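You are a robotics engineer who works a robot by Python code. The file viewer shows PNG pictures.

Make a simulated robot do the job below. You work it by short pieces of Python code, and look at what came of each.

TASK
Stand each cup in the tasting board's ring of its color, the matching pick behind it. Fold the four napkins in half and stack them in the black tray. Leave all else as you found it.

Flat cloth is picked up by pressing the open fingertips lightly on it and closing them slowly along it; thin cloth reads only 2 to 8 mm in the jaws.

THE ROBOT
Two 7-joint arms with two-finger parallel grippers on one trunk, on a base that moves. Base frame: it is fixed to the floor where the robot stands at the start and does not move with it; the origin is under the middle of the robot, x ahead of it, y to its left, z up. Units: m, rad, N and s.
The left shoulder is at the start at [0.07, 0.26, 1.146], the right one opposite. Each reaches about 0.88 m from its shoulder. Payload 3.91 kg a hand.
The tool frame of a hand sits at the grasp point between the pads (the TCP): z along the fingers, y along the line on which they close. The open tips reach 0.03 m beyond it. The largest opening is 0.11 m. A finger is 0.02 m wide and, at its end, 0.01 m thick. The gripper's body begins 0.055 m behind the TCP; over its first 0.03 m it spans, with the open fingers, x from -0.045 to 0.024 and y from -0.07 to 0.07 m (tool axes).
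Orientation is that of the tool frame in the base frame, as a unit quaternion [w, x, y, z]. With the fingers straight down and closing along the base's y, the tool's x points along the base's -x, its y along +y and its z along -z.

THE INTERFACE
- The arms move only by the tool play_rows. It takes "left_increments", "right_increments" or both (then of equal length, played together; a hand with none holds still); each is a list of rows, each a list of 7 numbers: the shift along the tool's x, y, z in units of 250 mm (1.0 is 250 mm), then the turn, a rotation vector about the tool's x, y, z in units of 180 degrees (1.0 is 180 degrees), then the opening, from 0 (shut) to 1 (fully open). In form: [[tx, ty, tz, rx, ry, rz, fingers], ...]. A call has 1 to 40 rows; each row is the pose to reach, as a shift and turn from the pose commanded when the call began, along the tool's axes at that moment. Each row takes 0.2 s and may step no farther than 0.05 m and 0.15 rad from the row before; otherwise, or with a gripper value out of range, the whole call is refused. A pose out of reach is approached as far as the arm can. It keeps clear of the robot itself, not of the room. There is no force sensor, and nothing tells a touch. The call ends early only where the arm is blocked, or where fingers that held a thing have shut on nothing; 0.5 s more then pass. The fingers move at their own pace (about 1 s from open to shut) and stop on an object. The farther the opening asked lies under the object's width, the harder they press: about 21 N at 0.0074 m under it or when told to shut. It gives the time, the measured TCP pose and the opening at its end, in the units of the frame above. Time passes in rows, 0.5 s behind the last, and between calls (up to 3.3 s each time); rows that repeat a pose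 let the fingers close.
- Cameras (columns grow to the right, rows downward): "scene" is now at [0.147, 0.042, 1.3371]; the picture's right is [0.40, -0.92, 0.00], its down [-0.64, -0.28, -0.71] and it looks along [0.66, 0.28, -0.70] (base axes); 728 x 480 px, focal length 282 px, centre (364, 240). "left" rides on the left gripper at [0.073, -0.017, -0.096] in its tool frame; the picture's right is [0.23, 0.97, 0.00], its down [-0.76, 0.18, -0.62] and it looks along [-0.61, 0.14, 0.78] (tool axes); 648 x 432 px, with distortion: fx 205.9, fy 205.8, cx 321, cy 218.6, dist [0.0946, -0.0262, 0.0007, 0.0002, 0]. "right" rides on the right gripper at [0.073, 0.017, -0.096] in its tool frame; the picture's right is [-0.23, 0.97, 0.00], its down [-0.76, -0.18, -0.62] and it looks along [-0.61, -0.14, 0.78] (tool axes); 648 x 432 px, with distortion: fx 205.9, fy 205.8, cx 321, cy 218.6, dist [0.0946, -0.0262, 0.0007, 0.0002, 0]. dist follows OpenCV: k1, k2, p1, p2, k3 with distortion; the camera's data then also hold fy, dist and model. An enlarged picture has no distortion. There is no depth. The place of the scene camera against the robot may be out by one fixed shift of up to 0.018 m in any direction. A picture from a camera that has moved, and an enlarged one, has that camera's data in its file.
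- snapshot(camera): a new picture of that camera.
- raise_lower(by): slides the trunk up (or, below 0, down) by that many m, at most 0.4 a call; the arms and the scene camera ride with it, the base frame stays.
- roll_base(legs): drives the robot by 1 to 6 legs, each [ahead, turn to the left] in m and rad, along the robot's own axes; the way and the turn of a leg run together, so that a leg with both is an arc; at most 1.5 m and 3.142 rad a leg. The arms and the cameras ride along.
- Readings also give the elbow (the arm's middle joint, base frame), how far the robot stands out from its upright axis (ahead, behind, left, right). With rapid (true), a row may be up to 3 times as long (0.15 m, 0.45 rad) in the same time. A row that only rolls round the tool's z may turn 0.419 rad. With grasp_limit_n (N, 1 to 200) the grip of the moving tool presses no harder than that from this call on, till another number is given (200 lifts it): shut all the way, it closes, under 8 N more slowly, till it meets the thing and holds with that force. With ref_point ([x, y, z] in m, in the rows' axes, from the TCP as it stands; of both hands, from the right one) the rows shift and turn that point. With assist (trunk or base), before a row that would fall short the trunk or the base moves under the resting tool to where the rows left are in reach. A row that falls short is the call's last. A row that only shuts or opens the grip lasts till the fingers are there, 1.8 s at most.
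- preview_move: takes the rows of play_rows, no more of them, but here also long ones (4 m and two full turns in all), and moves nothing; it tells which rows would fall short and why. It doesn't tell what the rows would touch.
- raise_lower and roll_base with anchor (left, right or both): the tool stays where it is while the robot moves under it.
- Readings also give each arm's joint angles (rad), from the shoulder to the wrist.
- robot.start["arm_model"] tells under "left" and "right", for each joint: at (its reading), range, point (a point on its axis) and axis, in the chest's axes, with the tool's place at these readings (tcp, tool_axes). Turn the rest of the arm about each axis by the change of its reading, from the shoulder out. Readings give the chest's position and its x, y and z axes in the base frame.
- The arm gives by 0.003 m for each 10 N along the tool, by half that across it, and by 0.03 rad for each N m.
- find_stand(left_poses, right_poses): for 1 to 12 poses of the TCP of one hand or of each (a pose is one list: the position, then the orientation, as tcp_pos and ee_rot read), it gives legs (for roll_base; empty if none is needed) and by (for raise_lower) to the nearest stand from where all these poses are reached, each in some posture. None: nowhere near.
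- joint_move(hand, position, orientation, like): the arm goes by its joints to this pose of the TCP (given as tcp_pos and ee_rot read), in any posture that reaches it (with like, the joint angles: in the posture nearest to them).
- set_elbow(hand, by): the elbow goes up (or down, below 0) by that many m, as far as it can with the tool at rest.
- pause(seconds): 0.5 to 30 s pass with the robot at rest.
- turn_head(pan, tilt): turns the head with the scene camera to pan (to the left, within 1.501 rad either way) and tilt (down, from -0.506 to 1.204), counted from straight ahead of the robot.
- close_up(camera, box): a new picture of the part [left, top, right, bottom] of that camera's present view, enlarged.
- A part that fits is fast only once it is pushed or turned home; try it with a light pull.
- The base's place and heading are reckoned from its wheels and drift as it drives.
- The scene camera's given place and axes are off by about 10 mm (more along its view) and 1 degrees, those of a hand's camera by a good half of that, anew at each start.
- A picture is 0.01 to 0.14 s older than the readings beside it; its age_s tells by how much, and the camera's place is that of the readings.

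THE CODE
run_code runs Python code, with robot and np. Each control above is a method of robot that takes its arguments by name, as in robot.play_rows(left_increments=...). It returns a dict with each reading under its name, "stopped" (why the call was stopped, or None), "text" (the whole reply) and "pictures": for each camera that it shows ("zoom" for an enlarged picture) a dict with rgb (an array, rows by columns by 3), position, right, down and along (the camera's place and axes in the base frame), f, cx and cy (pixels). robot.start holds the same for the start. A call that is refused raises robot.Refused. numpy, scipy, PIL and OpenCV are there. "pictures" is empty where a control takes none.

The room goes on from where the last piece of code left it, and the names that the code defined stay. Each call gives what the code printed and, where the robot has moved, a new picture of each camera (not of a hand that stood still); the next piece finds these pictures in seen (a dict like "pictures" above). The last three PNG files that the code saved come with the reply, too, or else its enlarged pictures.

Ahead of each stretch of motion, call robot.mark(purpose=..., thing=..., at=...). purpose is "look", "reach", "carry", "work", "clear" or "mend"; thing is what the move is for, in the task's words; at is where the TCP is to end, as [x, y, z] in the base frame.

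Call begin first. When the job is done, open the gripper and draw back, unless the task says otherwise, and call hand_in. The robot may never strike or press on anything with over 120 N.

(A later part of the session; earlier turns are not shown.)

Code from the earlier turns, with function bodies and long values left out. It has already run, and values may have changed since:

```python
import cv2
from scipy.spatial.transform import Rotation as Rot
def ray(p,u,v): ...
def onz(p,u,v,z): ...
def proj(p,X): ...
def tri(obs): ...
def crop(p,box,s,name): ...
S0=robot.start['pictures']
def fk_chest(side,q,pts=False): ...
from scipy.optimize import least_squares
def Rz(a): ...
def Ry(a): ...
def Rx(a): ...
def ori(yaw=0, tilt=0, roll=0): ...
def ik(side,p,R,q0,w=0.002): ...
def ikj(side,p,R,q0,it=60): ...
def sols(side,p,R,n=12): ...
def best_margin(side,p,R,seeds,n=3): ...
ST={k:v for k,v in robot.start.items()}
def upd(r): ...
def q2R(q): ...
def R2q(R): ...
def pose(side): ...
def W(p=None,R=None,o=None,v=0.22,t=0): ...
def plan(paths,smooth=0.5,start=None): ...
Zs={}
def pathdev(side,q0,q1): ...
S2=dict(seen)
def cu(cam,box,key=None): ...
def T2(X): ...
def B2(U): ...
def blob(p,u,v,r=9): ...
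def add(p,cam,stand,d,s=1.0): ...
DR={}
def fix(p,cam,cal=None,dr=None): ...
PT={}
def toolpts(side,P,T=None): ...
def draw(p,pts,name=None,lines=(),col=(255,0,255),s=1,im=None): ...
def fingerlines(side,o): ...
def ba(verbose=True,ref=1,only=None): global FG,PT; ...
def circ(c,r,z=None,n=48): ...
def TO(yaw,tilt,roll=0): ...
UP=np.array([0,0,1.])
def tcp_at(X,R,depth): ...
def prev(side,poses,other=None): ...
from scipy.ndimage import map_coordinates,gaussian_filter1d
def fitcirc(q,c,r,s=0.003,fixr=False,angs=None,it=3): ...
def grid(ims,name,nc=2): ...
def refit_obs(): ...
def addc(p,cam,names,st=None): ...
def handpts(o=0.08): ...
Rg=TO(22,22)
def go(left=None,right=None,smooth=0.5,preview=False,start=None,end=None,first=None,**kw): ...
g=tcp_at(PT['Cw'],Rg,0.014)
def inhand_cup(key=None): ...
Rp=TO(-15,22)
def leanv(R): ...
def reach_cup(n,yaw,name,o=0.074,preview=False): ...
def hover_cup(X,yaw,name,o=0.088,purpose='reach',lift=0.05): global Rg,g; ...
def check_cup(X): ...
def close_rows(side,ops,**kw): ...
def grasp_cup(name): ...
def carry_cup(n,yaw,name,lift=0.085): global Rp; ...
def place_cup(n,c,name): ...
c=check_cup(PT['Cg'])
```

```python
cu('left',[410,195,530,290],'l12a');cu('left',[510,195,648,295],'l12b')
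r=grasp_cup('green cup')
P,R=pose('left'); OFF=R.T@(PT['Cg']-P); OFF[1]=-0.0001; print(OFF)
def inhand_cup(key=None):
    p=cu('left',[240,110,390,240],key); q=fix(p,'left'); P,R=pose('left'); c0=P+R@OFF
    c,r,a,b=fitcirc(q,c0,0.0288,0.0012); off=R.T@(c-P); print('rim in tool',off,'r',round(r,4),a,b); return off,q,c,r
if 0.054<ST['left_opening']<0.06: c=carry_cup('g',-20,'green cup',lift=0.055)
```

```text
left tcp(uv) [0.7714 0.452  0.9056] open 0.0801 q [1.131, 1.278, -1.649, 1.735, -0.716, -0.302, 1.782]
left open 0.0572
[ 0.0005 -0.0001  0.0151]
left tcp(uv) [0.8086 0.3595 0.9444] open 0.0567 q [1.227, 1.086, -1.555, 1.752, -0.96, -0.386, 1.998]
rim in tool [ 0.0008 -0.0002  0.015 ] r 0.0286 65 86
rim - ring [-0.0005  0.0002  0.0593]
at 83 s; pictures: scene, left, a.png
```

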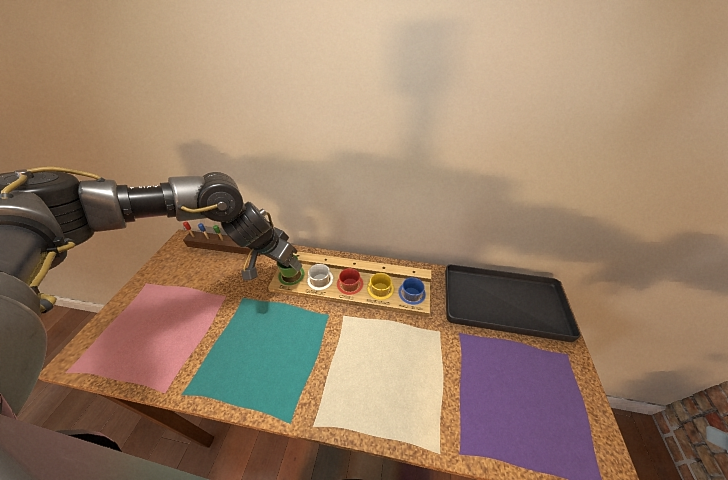

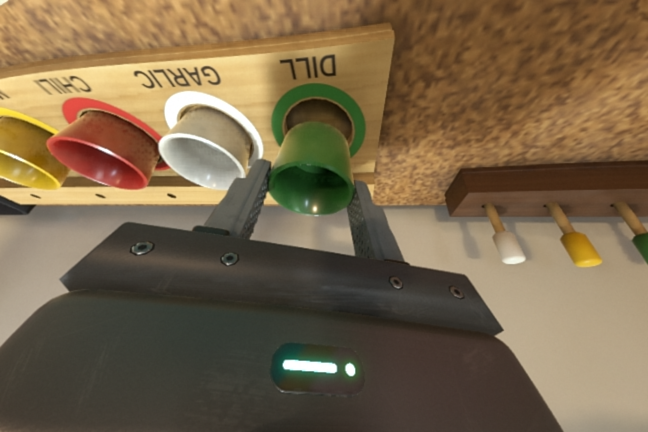

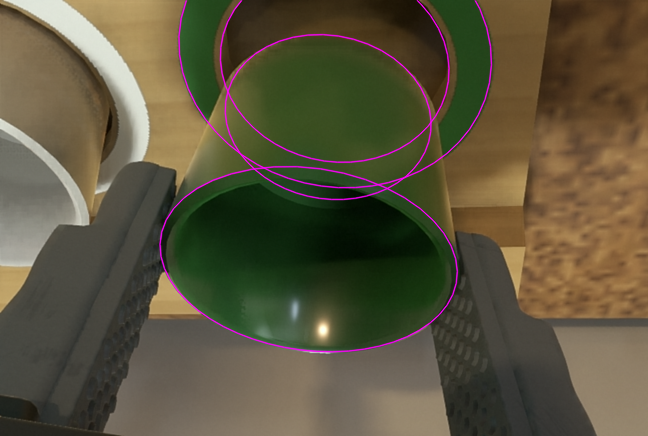

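```python
cu('left',[465,185,625,292],'l13a')
place_cup('g',c,'green cup')
cu('left',[465,200,625,307],'l13b')
ba(only=('H',))
grid([Zs[k]['rgb'] for k in ('l10a','l10b','l12a','l12b','l13a','l13b')],'a.png')
```

```text
left tcp(uv) [0.8092 0.3592 0.9177] open 0.0567 q [1.187, 1.07, -1.6, 1.71, -0.855, -0.394, 1.953]
left open 0.0718
7 left 805 T_NL:0.2,-4.3
finger left [ 0.5 -0.5  0.6 -0. ]
finger left [-0.5 -0.5 -0.6  0.9]
finger right [-1.  -0.2  0.7 -0.9]
finger right [-0.   1.1  0.6  0. ]
scene [ 0.0166 -0.0003  0.0117 -0.0003 -0.0076 -0.0105] sd [0.0015 0.0023 0.0013 0.0029 0.0019 0.0011]
left [ 0.0062  0.0046 -0.0053 -0.0059  0.0105 -0.0017] sd [0.0002 0.0005 0.0009 0.0014 0.0009 0.0008]
right [-0.0039 -0.0006  0.0141 -0.0037 -0.0079 -0.0026] sd [0.0002 0.0005 0.0009 0.0018 0.0013 0.0013]
{0: array([0.0002, 0.    , 0.0069])} [0.0097 0.0297 0.0008]
Hb [0.8748 0.0135 0.8853] [0.0009 0.0004 0.0008]
Hg [0.8756 0.3573 0.8853] [0.0008 0.0004 0.0008]
Hr [0.8752 0.1854 0.8854] [0.0008 0.0003 0.0008]
Hw [0.8754 0.2714 0.8854] [0.0008 0.0003 0.0008]
Hy [0.875  0.0995 0.8853] [0.0008 0.0003 0.0008]
at 85 s; pictures: scene, left, a.png
```

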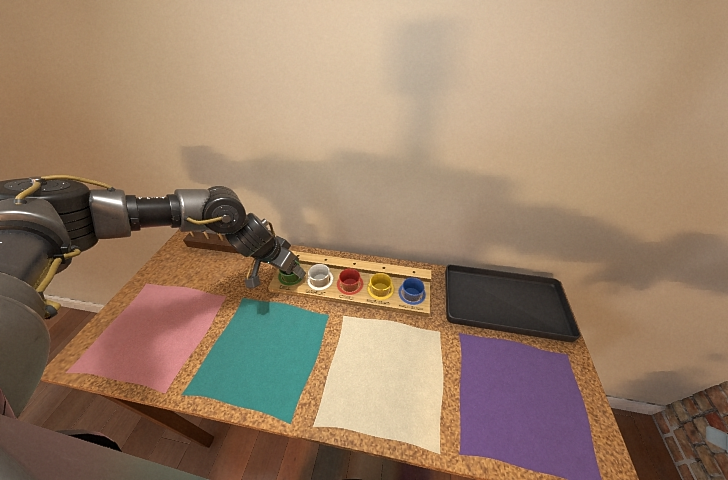

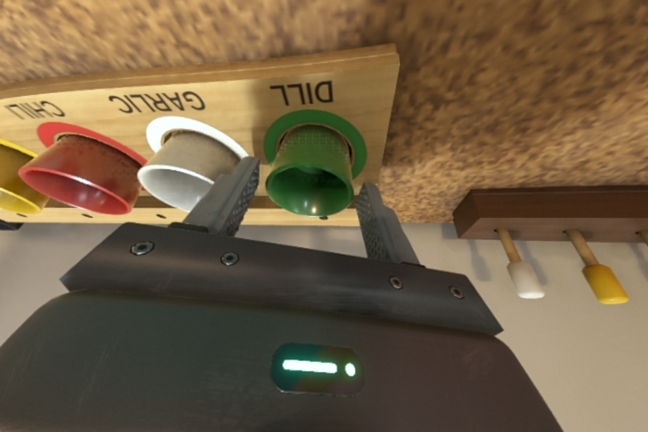

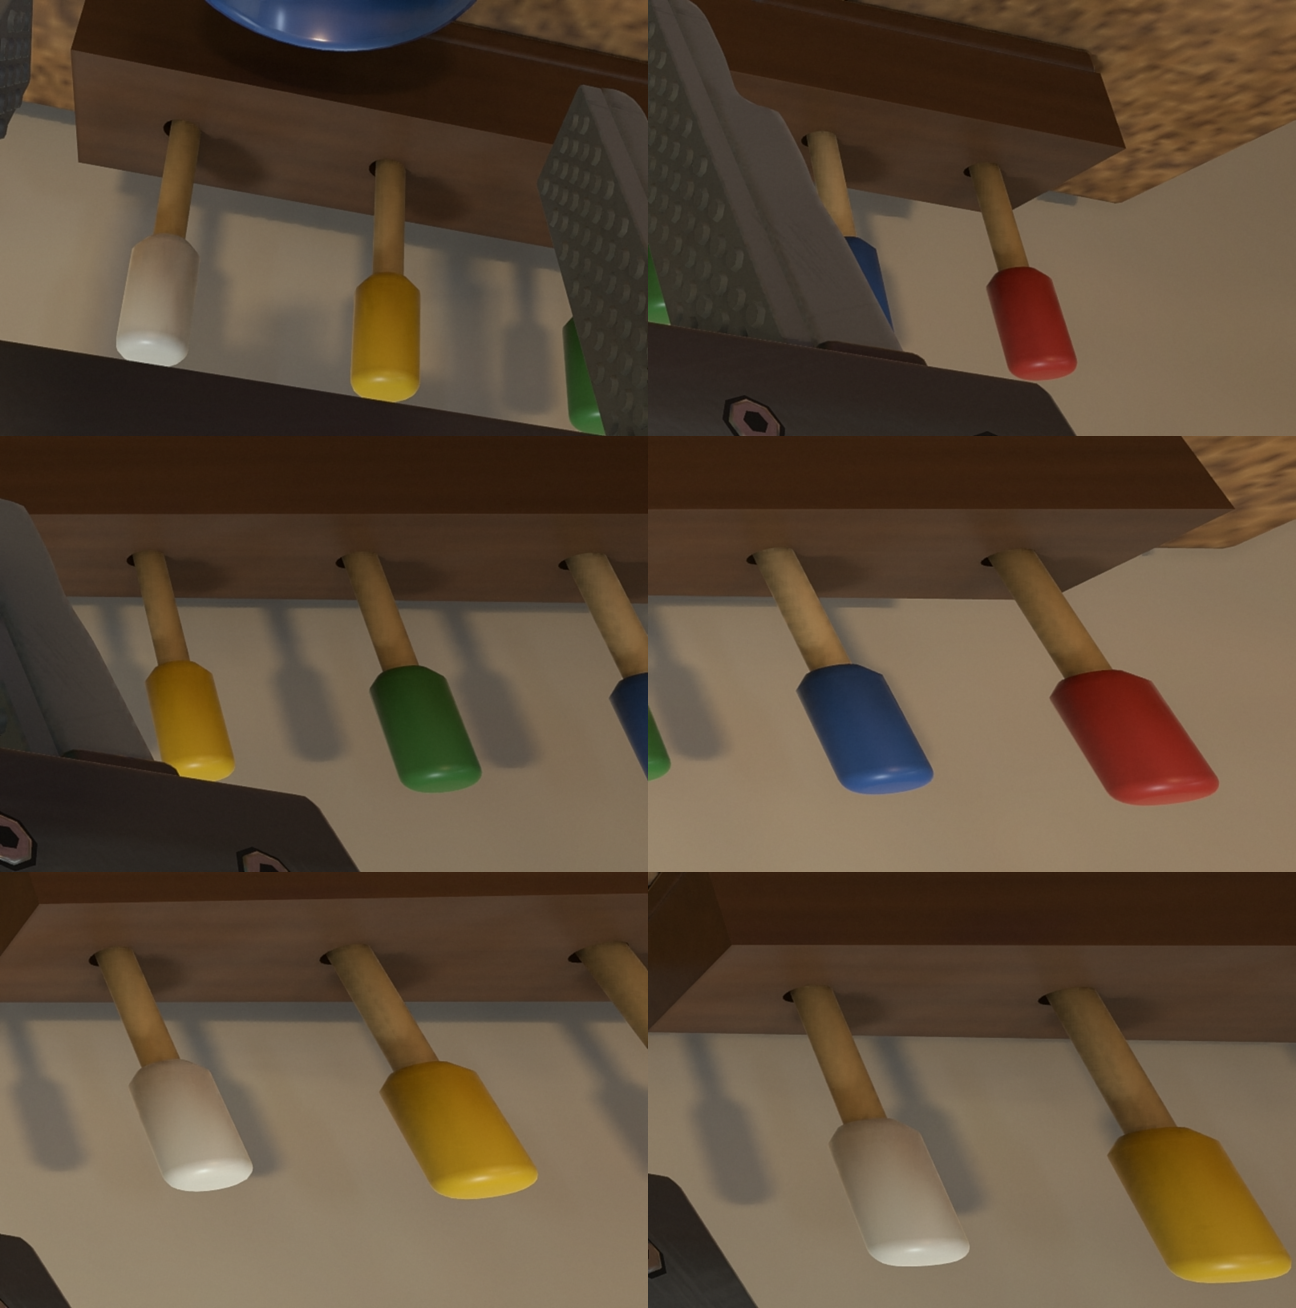

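```python
RH,RS=0.007,0.0033
def edgepts(q,X,d,segs,s=0.002):
    im=cv2.GaussianBlur(q['rgb'].astype(np.float32),(0,0),0.8); H,Wd=im.shape[:2]; out=[]
    for (t0,t1,rad,kind) in segs:
        for t in np.linspace(t0,t1,10):
            A=X+d*t; n=np.cross(d,A-q['position']); n/=np.linalg.norm(n)
            for sg in(-1,1):
                rr=np.linspace(rad-s,rad+s,31); uv=proj(q,A+np.outer(rr*sg,n))
                if uv.min()<1 or uv[:,0].max()>Wd-2 or uv[:,1].max()>H-2: continue
                col=np.stack([map_coordinates(im[:,:,j],[uv[:,1],uv[:,0]],order=1) for j in range(3)],1)
                g_=np.linalg.norm(gaussian_filter1d(col,1.2,axis=0,order=1,mode='nearest'),axis=1); i=g_.argmax()
                if 1<i<29 and g_[i]>0.7:
                    dd=0.5*(g_[i-1]-g_[i+1])/(g_[i-1]-2*g_[i]+g_[i+1]-1e-9); u=uv[i]+(uv[i+1]-uv[i])*dd
                    o,rd=ray(q,*u); out.append((o,rd,sg,kind,u))
    return out
def fitpick(qs,X,d=UP,segs=None,freer=False,prior=None):
    X=np.array(X,float); d=np.array(d,float); rad=[RH,RS]
    for s in(0.0028,0.0016,0.001):
        sg_=segs or [(-0.008,0.007,0),(-0.036,-0.018,1)]
        E=[e for q in qs for e in edgepts(q,X,d,[(a,b,rad[k],k) for a,b,k in sg_],s)]
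        O=np.array([e[0] for e in E]);D=np.array([e[1] for e in E]);S=np.array([e[2] for e in E]);K=np.array([e[3] for e in E])
        def f(x):
            Xc=np.r_[x[:2],X[2]]; dd=np.r_[x[2:4],1]; dd/=np.linalg.norm(dd); n=np.cross(dd,D); n/=np.linalg.norm(n,axis=1)[:,None]
            r=((O-Xc)*n).sum(1)*S-np.array(x[4:6] if freer else rad)[K]
            return np.r_[r,prior(Xc,dd)] if prior else r
        sol=least_squares(f,np.r_[X[:2],d[:2]/d[2],rad],loss='cauchy',f_scale=2e-4,x_scale=[1e-3,1e-3,.03,.03,1e-3,1e-3])
        X=np.r_[sol.x[:2],X[2]]; d=np.r_[sol.x[2:4],1]; d/=np.linalg.norm(d)
        if freer: rad=list(sol.x[4:6])
    return X,d,rad,int((np.abs(sol.fun)<3e-4).sum()),len(E)
def picklines(q,X,d,segs):
    L=[]
    for t0,t1,rad in segs:
        n=np.cross(d,X-q['position']); n/=np.linalg.norm(n)
        L.append([X+d*t0-n*rad,X+d*t1-n*rad,X+d*t1+n*rad,X+d*t0+n*rad,X+d*t0-n*rad])
    return L
VW={'w':['l10a','l13a','l13b','l5c','l3a','s7a'],'y':['l10a','l12a','l13a','l13b','l3a','s7a'],'g':['l12a','l4c','l5c','s7a'],'b':['l12b','l4c','l5c','s7a'],'r':['l12b','l10b','l4c','l5c','s7a']}
PK={}
for n in 'wygbr':
    qs=[fix(Zs[k],'scene' if k[0]=='s' else 'left') for k in VW[n]]
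    X0=PT['P'+n].copy(); X0[2]=0.926
    X,d,rad,a,b=fitpick(qs,X0,freer=True); PK[n]=(X,d); print(n,T2(X),T2(d),np.round(rad,4),a,b)
ims=[]
for k,ns in [('l10a','wy'),('l12b','br'),('l13b','wy'),('l12a','yg')]:
    q=fix(Zs[k],'left'); L=[]
    for n in ns: X,d=PK[n]; L+=picklines(q,X,d,[(-0.011,0.012,rad[0]),(-0.045,-0.014,rad[1])])
    ims.append(draw(q,[],lines=L))
grid(ims,'a.png')
```

```text
w [0.9014 0.5191 0.926 ] [-0.0198  0.0343  0.9992] [0.0074 0.0036] 176 240
y [0.9016 0.5695 0.926 ] [-0.0079  0.0392  0.9992] [0.0074 0.0036] 196 239
g [0.8983 0.6184 0.926 ] [-0.0064  0.0422  0.9991] [0.0072 0.0035] 110 160
b [0.8974 0.6678 0.926 ] [-0.0096  0.0432  0.999 ] [0.0071 0.0035] 89 160
r [0.8984 0.7183 0.926 ] [-0.0139  0.0345  0.9993] [0.0073 0.0036] 150 200
at 85 s; pictures: a.png
```

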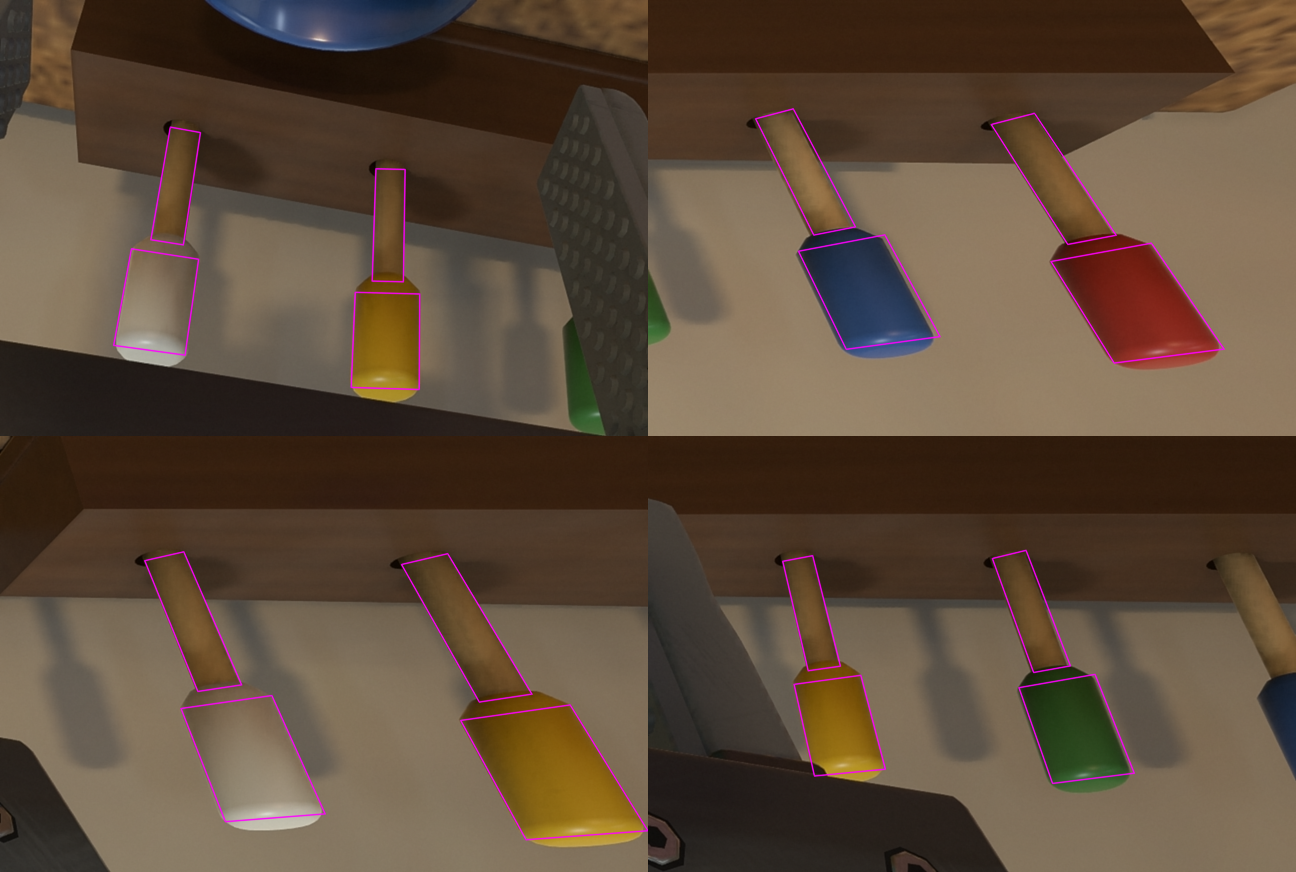

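```python
RH,RS=0.0073,0.0036
for key,n in [('l6c','Hg'),('l8b','Hr'),('l9a','Hw'),('l11a','Hy'),('s3b','Hr')]:
    q=fix(Zs[key],'scene' if key[0]=='s' else 'left'); c_,r_,a,b=fitcirc(q,PT[n],0.0043,0.0016); print(key,n,T2(c_-PT[n])*1000,round(r_,5),a,b)
print('wall',[T2(onz(fix(p,cm,None,DR[0]),u,v,0)) for p,cm,u,v in [(S0['left'],'left',545,172),(S0['scene'],'scene',628,357),(S2['right'],'right',178,54),(S2['right'],'right',340,10)]])
print('table far edge',T2(onz(fix(Zs['l3a'],'left'),514,308,0.85)),T2(onz(fix(Zs['l3a'],'left'),60,310,0.85)))
PT_=28
def pick_target(n,yaw):
    X,d=PK[n]; R=TO(yaw,PT_); y=R[:,1]; Xh=X-d*0.0575
    Xg=X+y*((Xh-X)@y)
    return tcp_at(Xg,R,0.015),R
def hover_pick(n,yaw,name,lift=0.055):
    global g,Rg
    g,Rg=pick_target(n,yaw); P,R=pose('left'); hv=g+UP*0.036-leanv(Rg)*0.012
    a_=P+UP*lift; a_[2]=max(a_[2],0.965); b_=hv.copy(); b_[2]=max(a_[2],hv[2]+0.008); D=np.linalg.norm(b_-a_); e=(b_-a_)/D
    robot.mark(purpose='reach',thing=name,at=g.tolist())
    return go(left=[W(a_-UP*0.008,v=0.11),W(a_+e*min(0.03,D*0.25),v=0.16),W(b_-e*min(0.025,D*0.25)-leanv(Rg)*0.008,Rg,0.038),W(hv,v=0.09)])
def look_pick(n,key):
    q0=fix(robot.snapshot(camera='left')['pictures']['left'],'left'); u,v=proj(q0,PK[n][0]-UP*0.02)
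    p=cu('left',[u-75,v-50,u+75,v+50],key); q=fix(p,'left'); X,d=PK[n]
    qs=[fix(Zs[k],'scene' if k[0]=='s' else 'left') for k in VW[n]]
    X2,d2,rad,a,b=fitpick(qs+[q,q],X,d); print('pick',T2(X2-X)*1000,T2(d2),a,b); PK[n]=(X2,d2)
    draw(q,[],'a.png',picklines(q,X2,d2,[(-0.011,0.012,RH),(-0.045,-0.014,RS)]),s=2)
r=hover_pick('w',0,'white pick'); look_pick('w','lw0')
```

```text
l6c Hg [ 0.0447 -0.3016  0.    ] 0.00431 90 90
l8b Hr [ 0.3271 -0.0293  0.    ] 0.0043 90 90
l9a Hw [ 0.1822 -0.0123  0.    ] 0.00434 90 90
l11a Hy [ 0.1751 -0.185   0.    ] 0.00434 90 90
s3b Hr [-0.8162  0.4048  0.    ] 0.00422 90 90
wall [array([0.9649, 1.7855, 0.    ]), array([ 0.9578, -1.1315,  0.    ]), array([ 0.9537, -1.1854,  0.    ]), array([ 0.9571, -0.4188,  0.    ])]
table far edge [0.9499 0.8236 0.85  ] [0.9481 0.4304 0.85  ]
left tcp(uv) [0.8818 0.5172 0.9759] open 0.0382 q [1.271, 1.21, -1.55, 1.412, -0.845, -0.253, 1.937]
pick [0.133  0.1568 0.    ] [-0.0224  0.0343  0.9992] 232 320
at 88 s; pictures: scene, left, a.png
```

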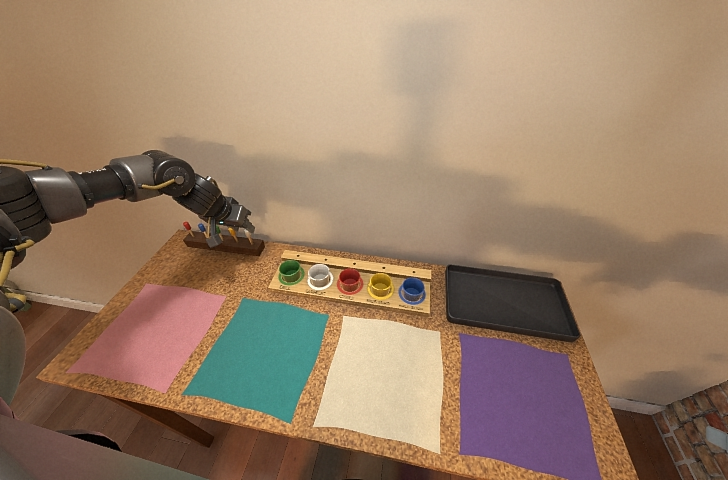

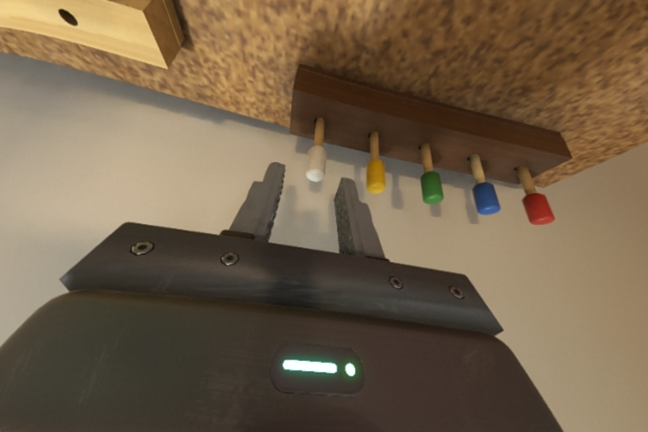

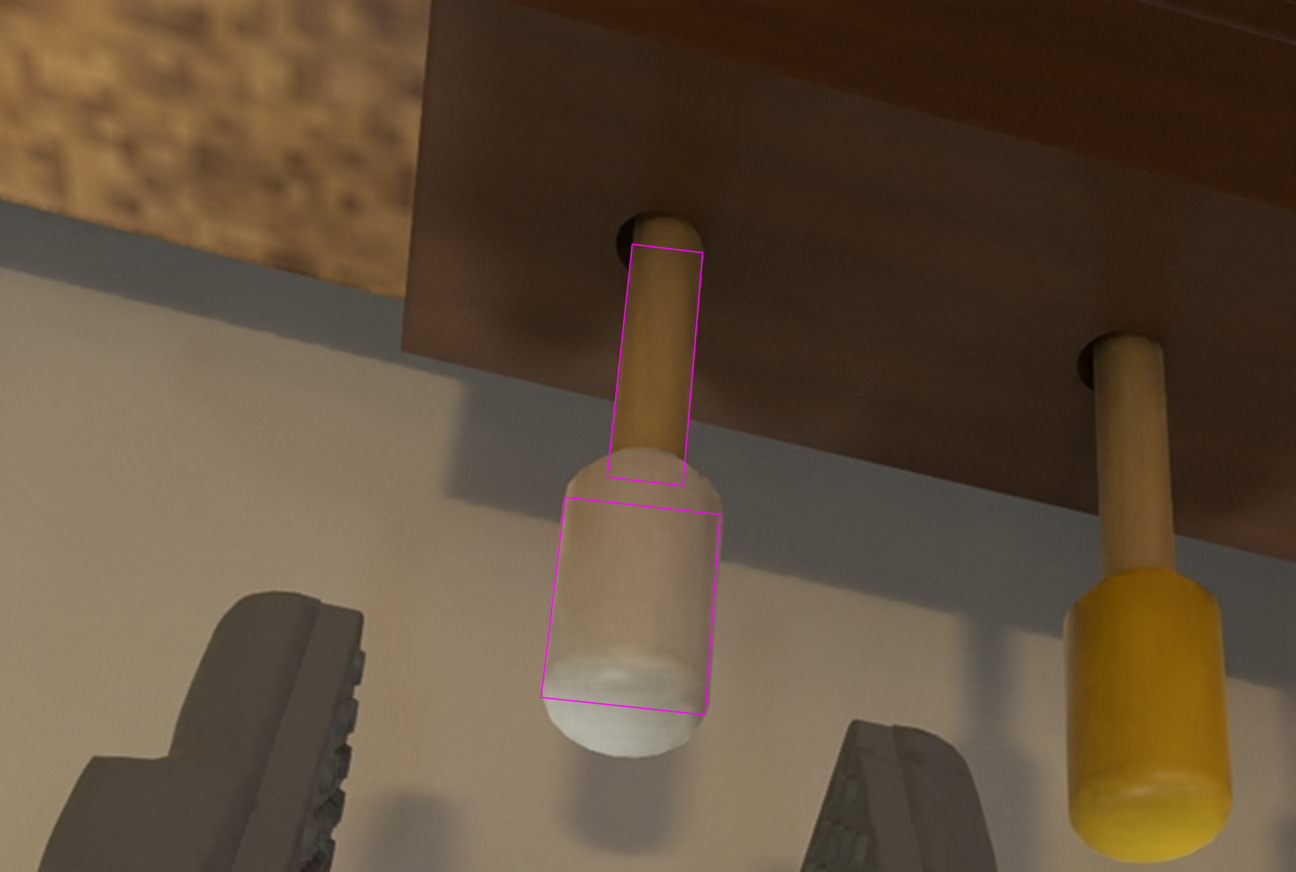

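```python
def grasp_pick(n,yaw,name):
    global g,Rg
    g,Rg=pick_target(n,yaw); robot.mark(purpose='reach',thing=name,at=g.tolist())
    go(left=[W(g+UP*0.010-leanv(Rg)*0.002,Rg,v=0.08),W(g,o=0.032,v=0.04)],smooth=0.4)
    print('err',T2(pose('left')[0]-g)*1000)
    close_rows('left',[0.0],grasp_limit_n=7)
    p=cu('left',[250,115,390,225],'in0'+n); Zs['in0'+n]['T']=pose('left'); q=fix(p,'left'); X,d=PK[n]
    draw(q,[],'a.png',picklines(q,X,d,[(-0.011,0.012,RH),(-0.045,-0.014,RS)]),s=2)
grasp_pick('w',0,'white pick')
```

```text
left tcp(uv) [0.8943 0.5175 0.9391] open 0.0322 q [1.201, 1.145, -1.56, 1.299, -0.754, -0.232, 1.888]
err [-0.1942  0.2181 -0.1442]
left open 0.0143
at 91 s; pictures: scene, left, a.png
```

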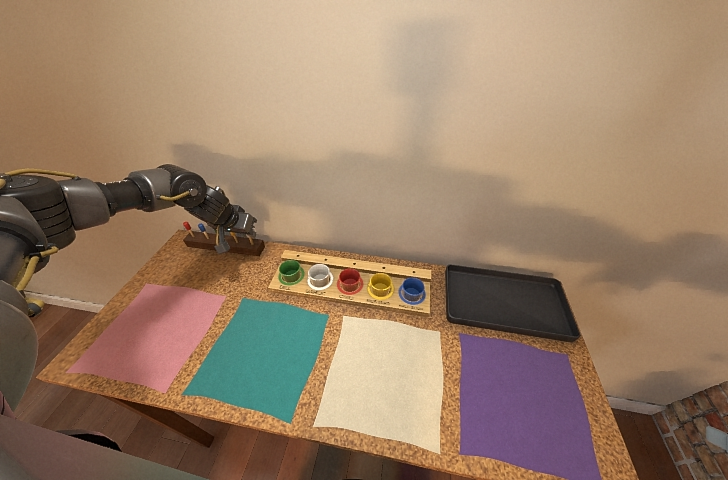

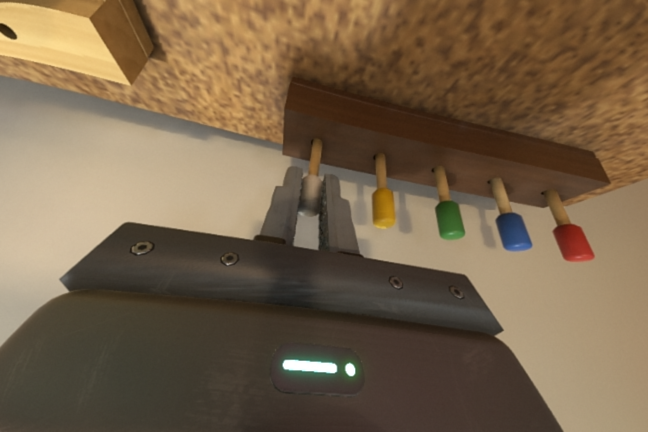

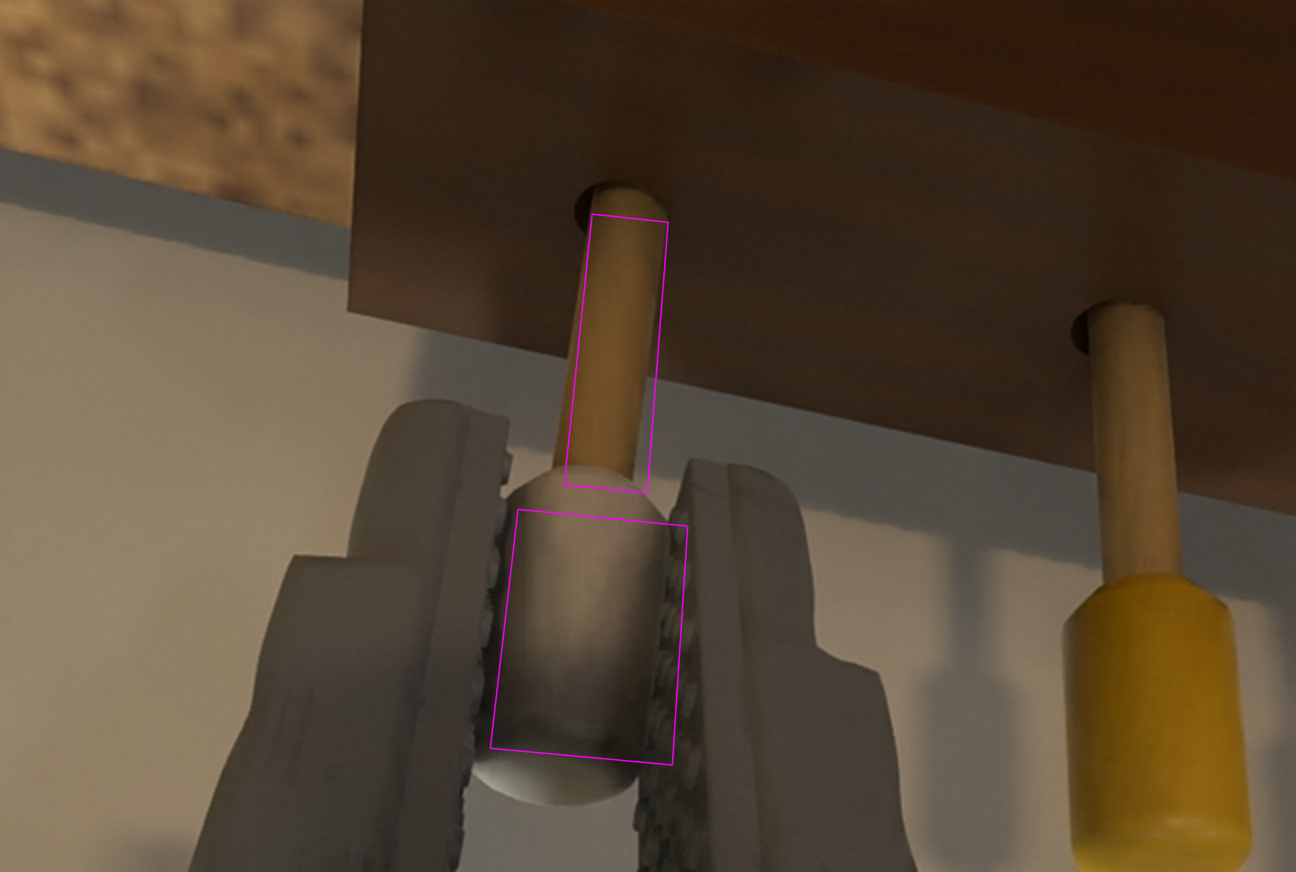

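```python
LT=0.070
def carry_pick(n,yaw,name,gap=0.012):
    global Xt,dt,Rp
    P,R=pose('left'); X,d=PK[n]; Xt=R.T@(X-P); dt=R.T@d; Xt[1]=0; dt[1]=0; dt/=np.linalg.norm(dt)
    Rp=TO(yaw,PT_); Rp=Rot.from_rotvec(np.cross(Rp@dt,UP)).as_matrix()@Rp
    hp=PT['H'+n]+UP*gap-Rp@(Xt-dt*LT)
    dl=R@dt; a_=P+dl*0.035+UP*0.03+B2([-0.025,0,0]); 
    if n!='w': a_[2]+=0.035
    b_=hp+UP*0.02; b_[2]=max(b_[2],a_[2]-0.01); D=np.linalg.norm(b_-a_); e=(b_-a_)/D
    robot.mark(purpose='carry',thing=name,at=(hp-UP*(gap+0.025)).tolist())
    r=go(left=[W(P+dl*0.036,v=0.045),W(P+dl*0.036+UP*0.012,v=0.08),W(a_+e*0.01,v=0.14),W(b_-e*0.025,Rp,v=0.21),W(b_-UP*0.008,v=0.08),W(hp,v=0.05)],grasp_limit_n=15)
    look_tip(n)
def look_tip(n):
    global qh,qs_
    P,R=pose('left'); X=P+R@Xt; d=R@dt
    ph=cu('left',[250,85,400,225]); qh=fix(ph,'left'); q0=fix(robot.snapshot(camera='scene')['pictures']['scene'],'scene'); u,v=proj(q0,PT['H'+n]+UP*0.03)
    ps=cu('scene',[u-45,v-30,u+45,v+30]); qs_=fix(ps,'scene')
    ims=[draw(q,[],lines=picklines(q,X,d,[(-0.011,0.012,RH),(-LT,-0.014,RS)])+[circ(PT['H'+n],0.0043)],s=1) for q in(qh,qs_)]
    grid(ims+[qh['rgb'],qs_['rgb']],'a.png')
carry_pick('w',-10,'white pick')
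```

```text
left tcp(uv) [0.8681 0.2722 0.9803] open 0.014 q [1.328, 0.84, -1.541, 1.63, -1.082, -0.501, 2.297]
at 95 s; pictures: scene, left, a.png
```

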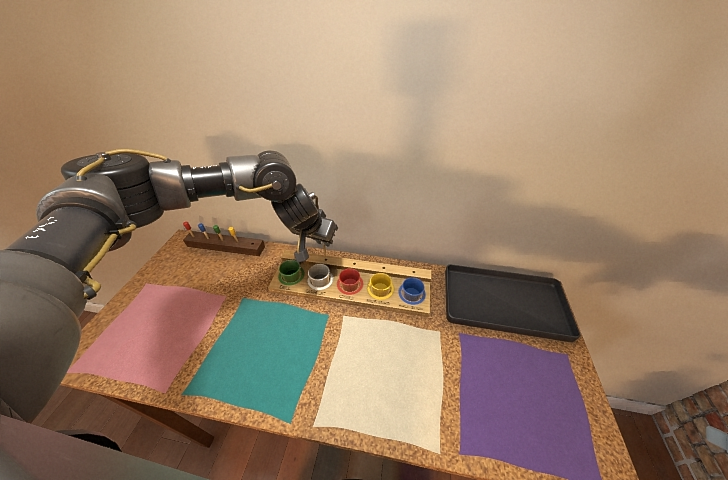

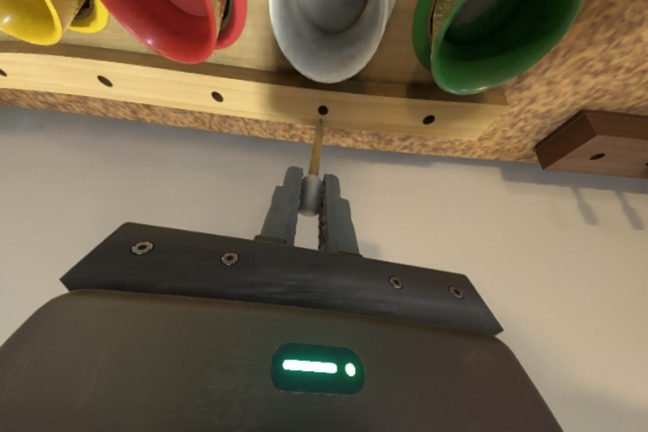

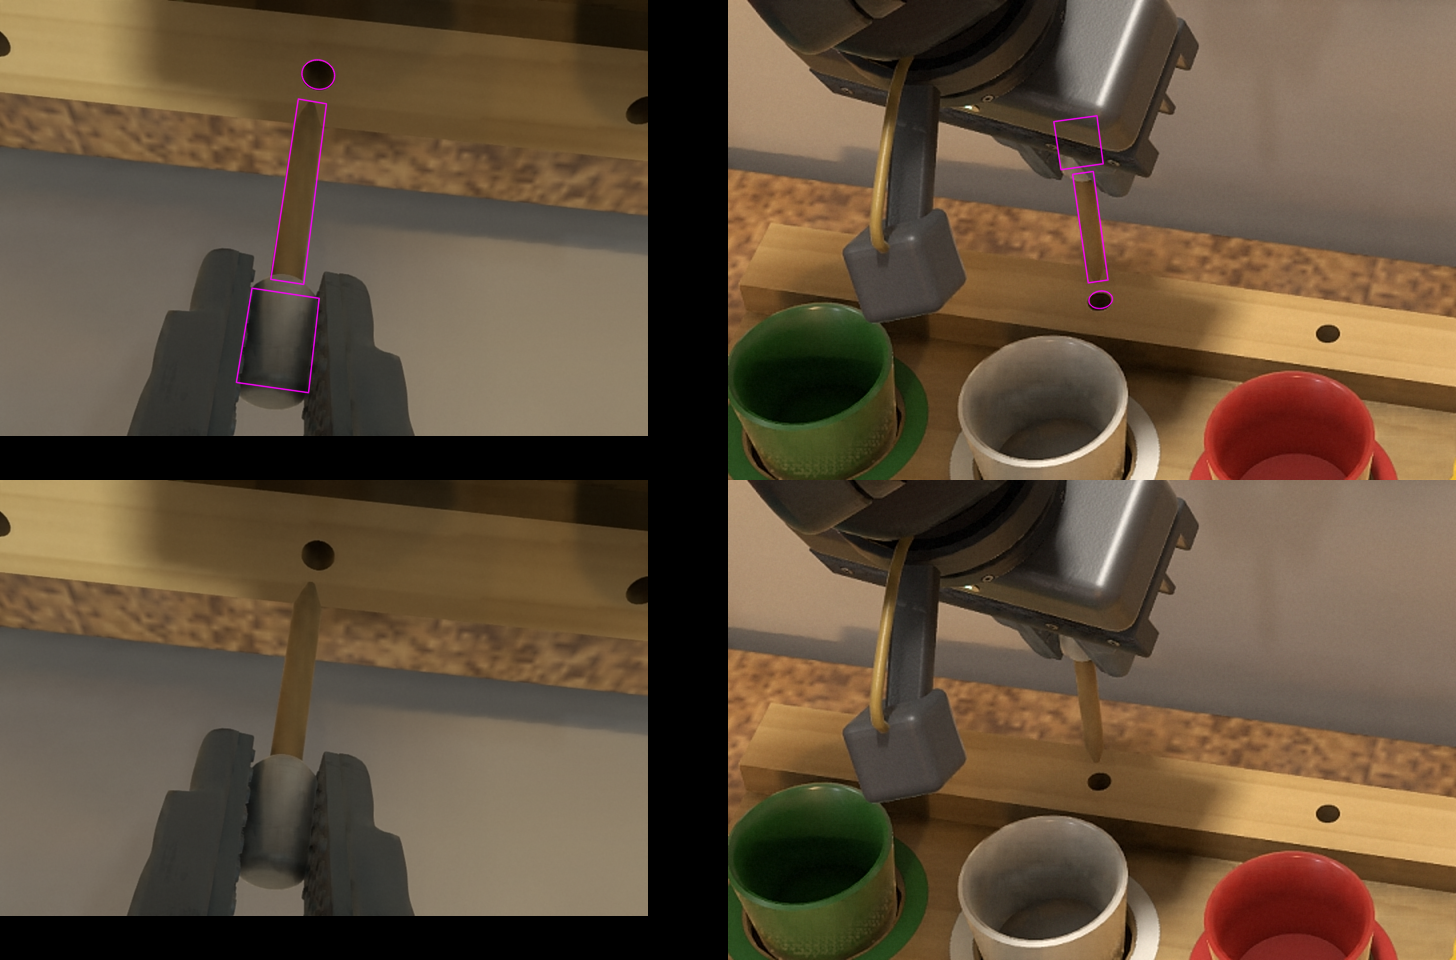

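```python
def insert_pick(n,name,depth=0.022,corr=np.zeros(3)):
    P,R=pose('left'); tip=P+R@(Xt-dt*LT); d=PT['H'+n]-tip+corr; print('to hole',T2(d)*1000)
    robot.mark(purpose='carry',thing=name,at=(P+d-UP*depth).tolist())
    go(left=[W(P+d+UP*0.004,Rp,v=0.035),W(P+d-UP*depth,v=0.03)],smooth=0.4)
    print('err',T2(pose('left')[0]-(P+d-UP*depth))*1000)
    look_tip(n)
insert_pick('w','white pick')
```

```text
to hole [  1.1463   0.4571 -11.3881]
left tcp(uv) [0.8697 0.2729 0.9468] open 0.014 q [1.26, 0.826, -1.552, 1.581, -0.986, -0.531, 2.229]
err [ 0.4718  0.2857 -0.1119]
at 97 s; pictures: scene, left, a.png
```

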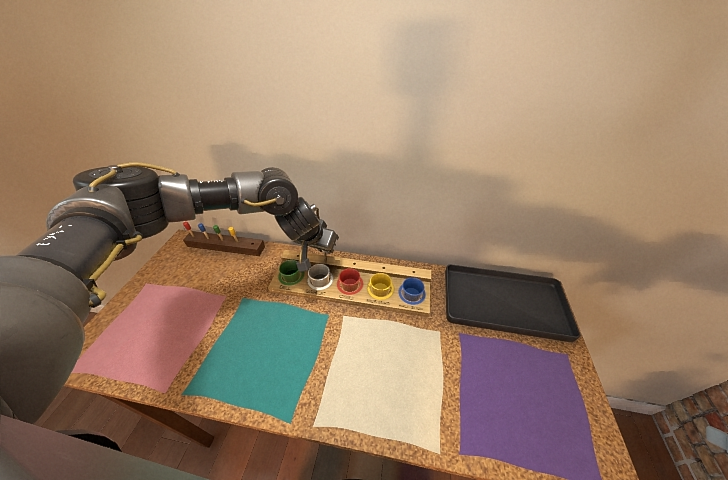

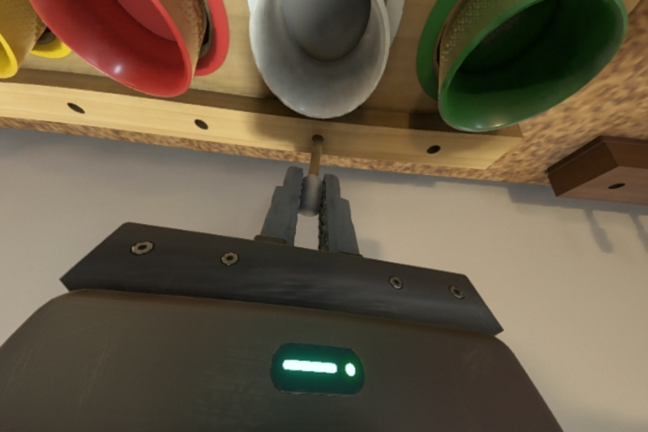

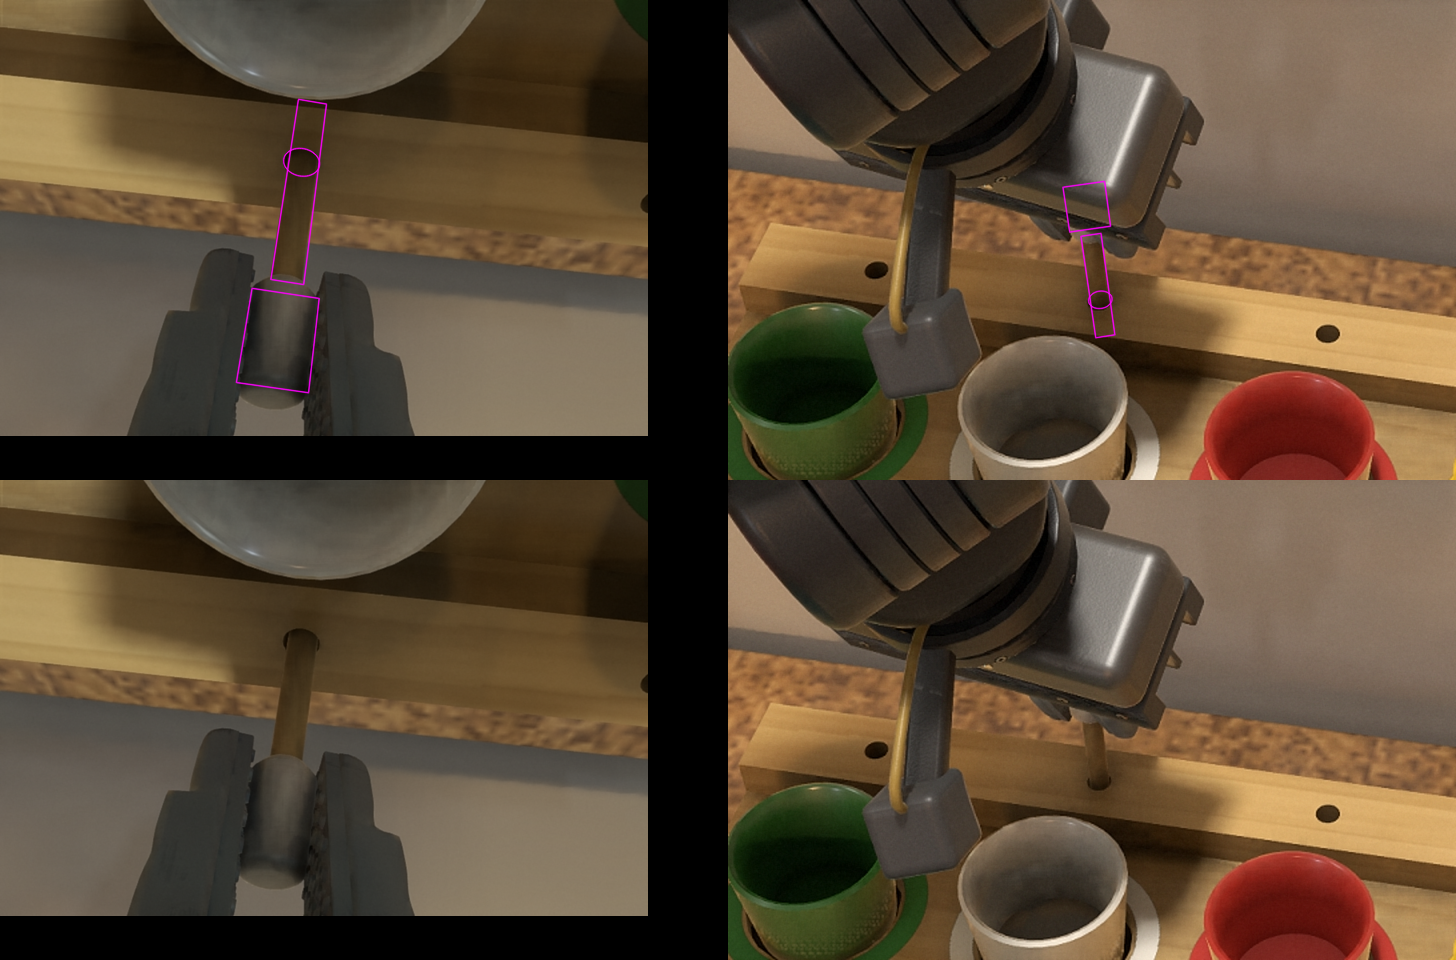

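```python
def release_pick(n,name):
    P,R=pose('left'); robot.mark(purpose='clear',thing=name,at=(P+UP*0.05).tolist())
    close_rows('left',[0.034]); look_tip(n)
release_pick('w','white pick')
```

```text
left open 0.0341
at 97 s; pictures: scene, left, a.png
```

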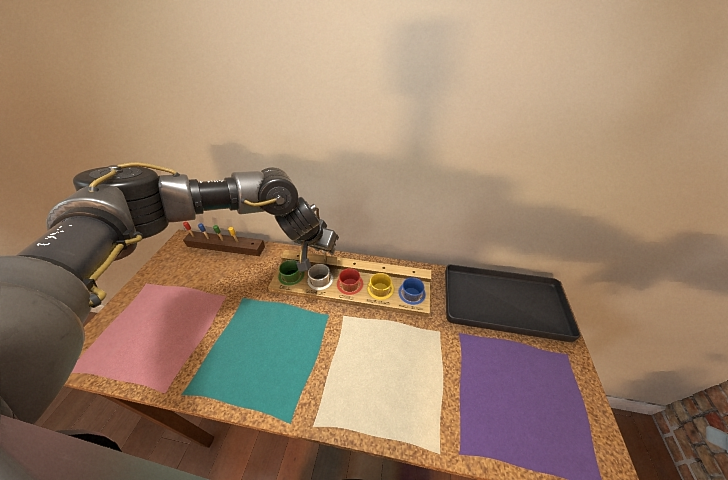

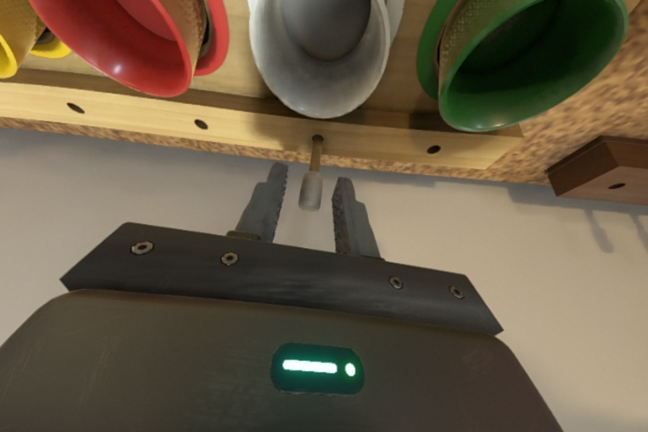

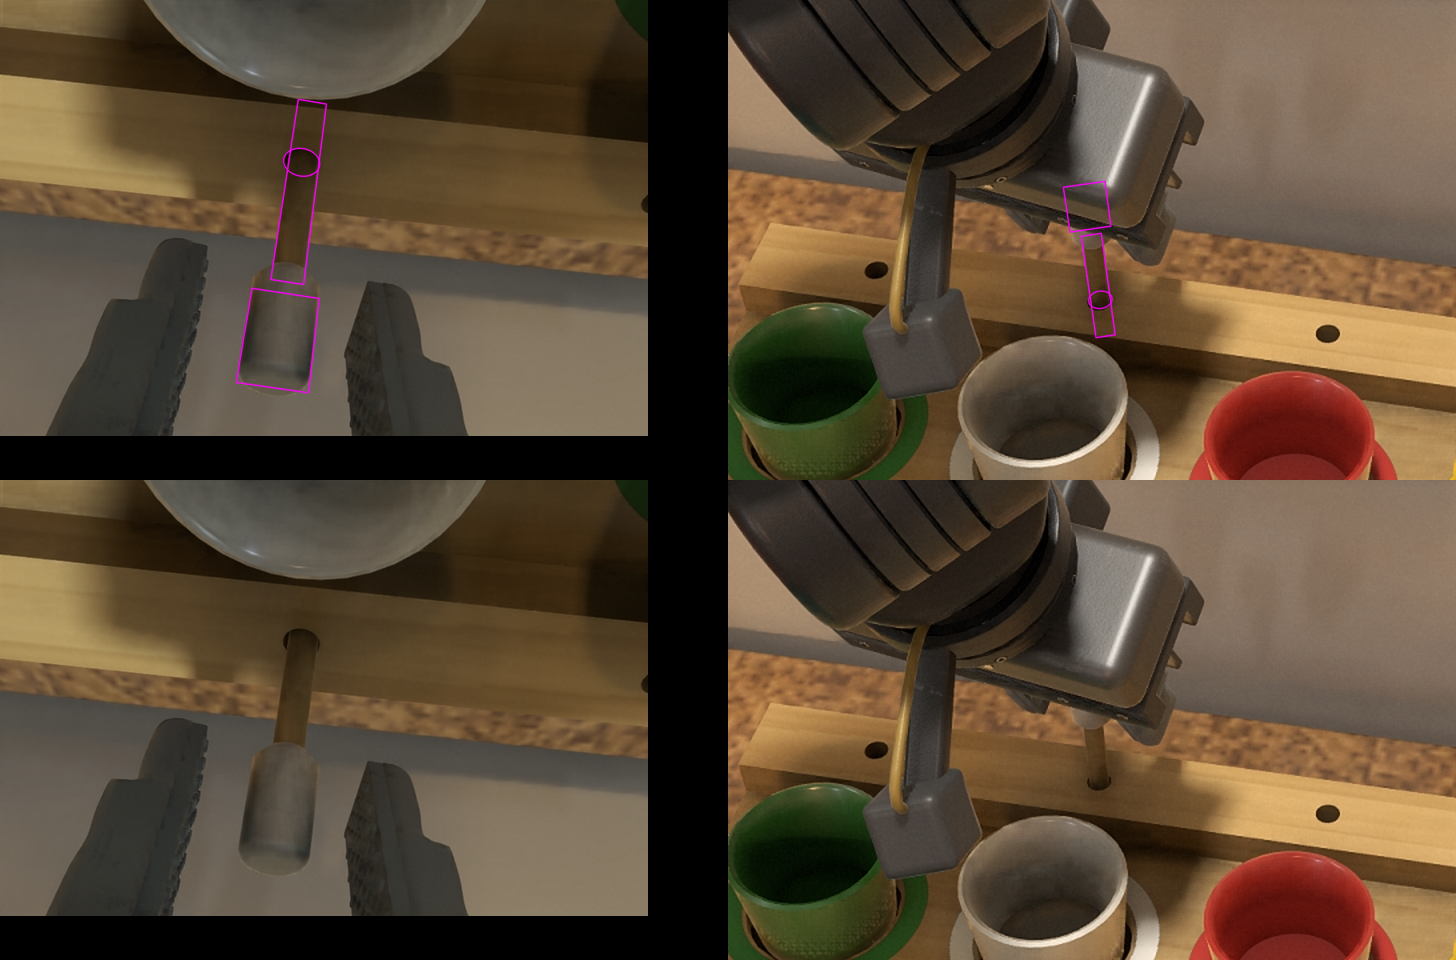

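```python
def carry_pick(n,yaw,name,gap=0.012):
    global Xt,dt,Rp
    P,R=pose('left'); X,d=PK[n]; Xt=R.T@(X-P); dt=R.T@d; Xt[1]=0; dt[1]=0; dt/=np.linalg.norm(dt)
    Rp=TO(yaw,PT_); Rp=Rot.from_rotvec(np.cross(Rp@dt,UP)).as_matrix()@Rp
    tt=Xt-dt*LT; hp=PT['H'+n]+UP*gap-Rp@tt; dl=R@dt; vp=T2(X)[1]; vh=T2(PT['H'+n])[1]
    a_=B2([0.868,vp-0.025,0.930])-R@tt; b_=B2([0.845,vh+0.03,0.932])-Rp@tt; c_=B2([0.870,vh+0.002,0.914])-Rp@tt
    robot.mark(purpose='carry',thing=name,at=(hp-UP*(gap+0.0245)).tolist())
    r=go(left=[W(P+dl*0.034,v=0.045),W(P+dl*0.034+UP*0.014,v=0.08),W(a_,v=0.14),W(b_,Rp,v=0.21),W(c_,v=0.09),W(hp,v=0.05)],grasp_limit_n=15)
    look_tip(n)
r=hover_pick('y',3,'yellow pick'); look_pick('y','ly0')
```

```text
left tcp(uv) [0.8826 0.5661 0.9764] open 0.038 q [1.243, 1.243, -1.518, 1.312, -0.829, -0.197, 1.868]
pick [-0.2167 -0.1515  0.    ] [-0.0082  0.04    0.9992] 268 319
at 100 s; pictures: scene, left, a.png
```

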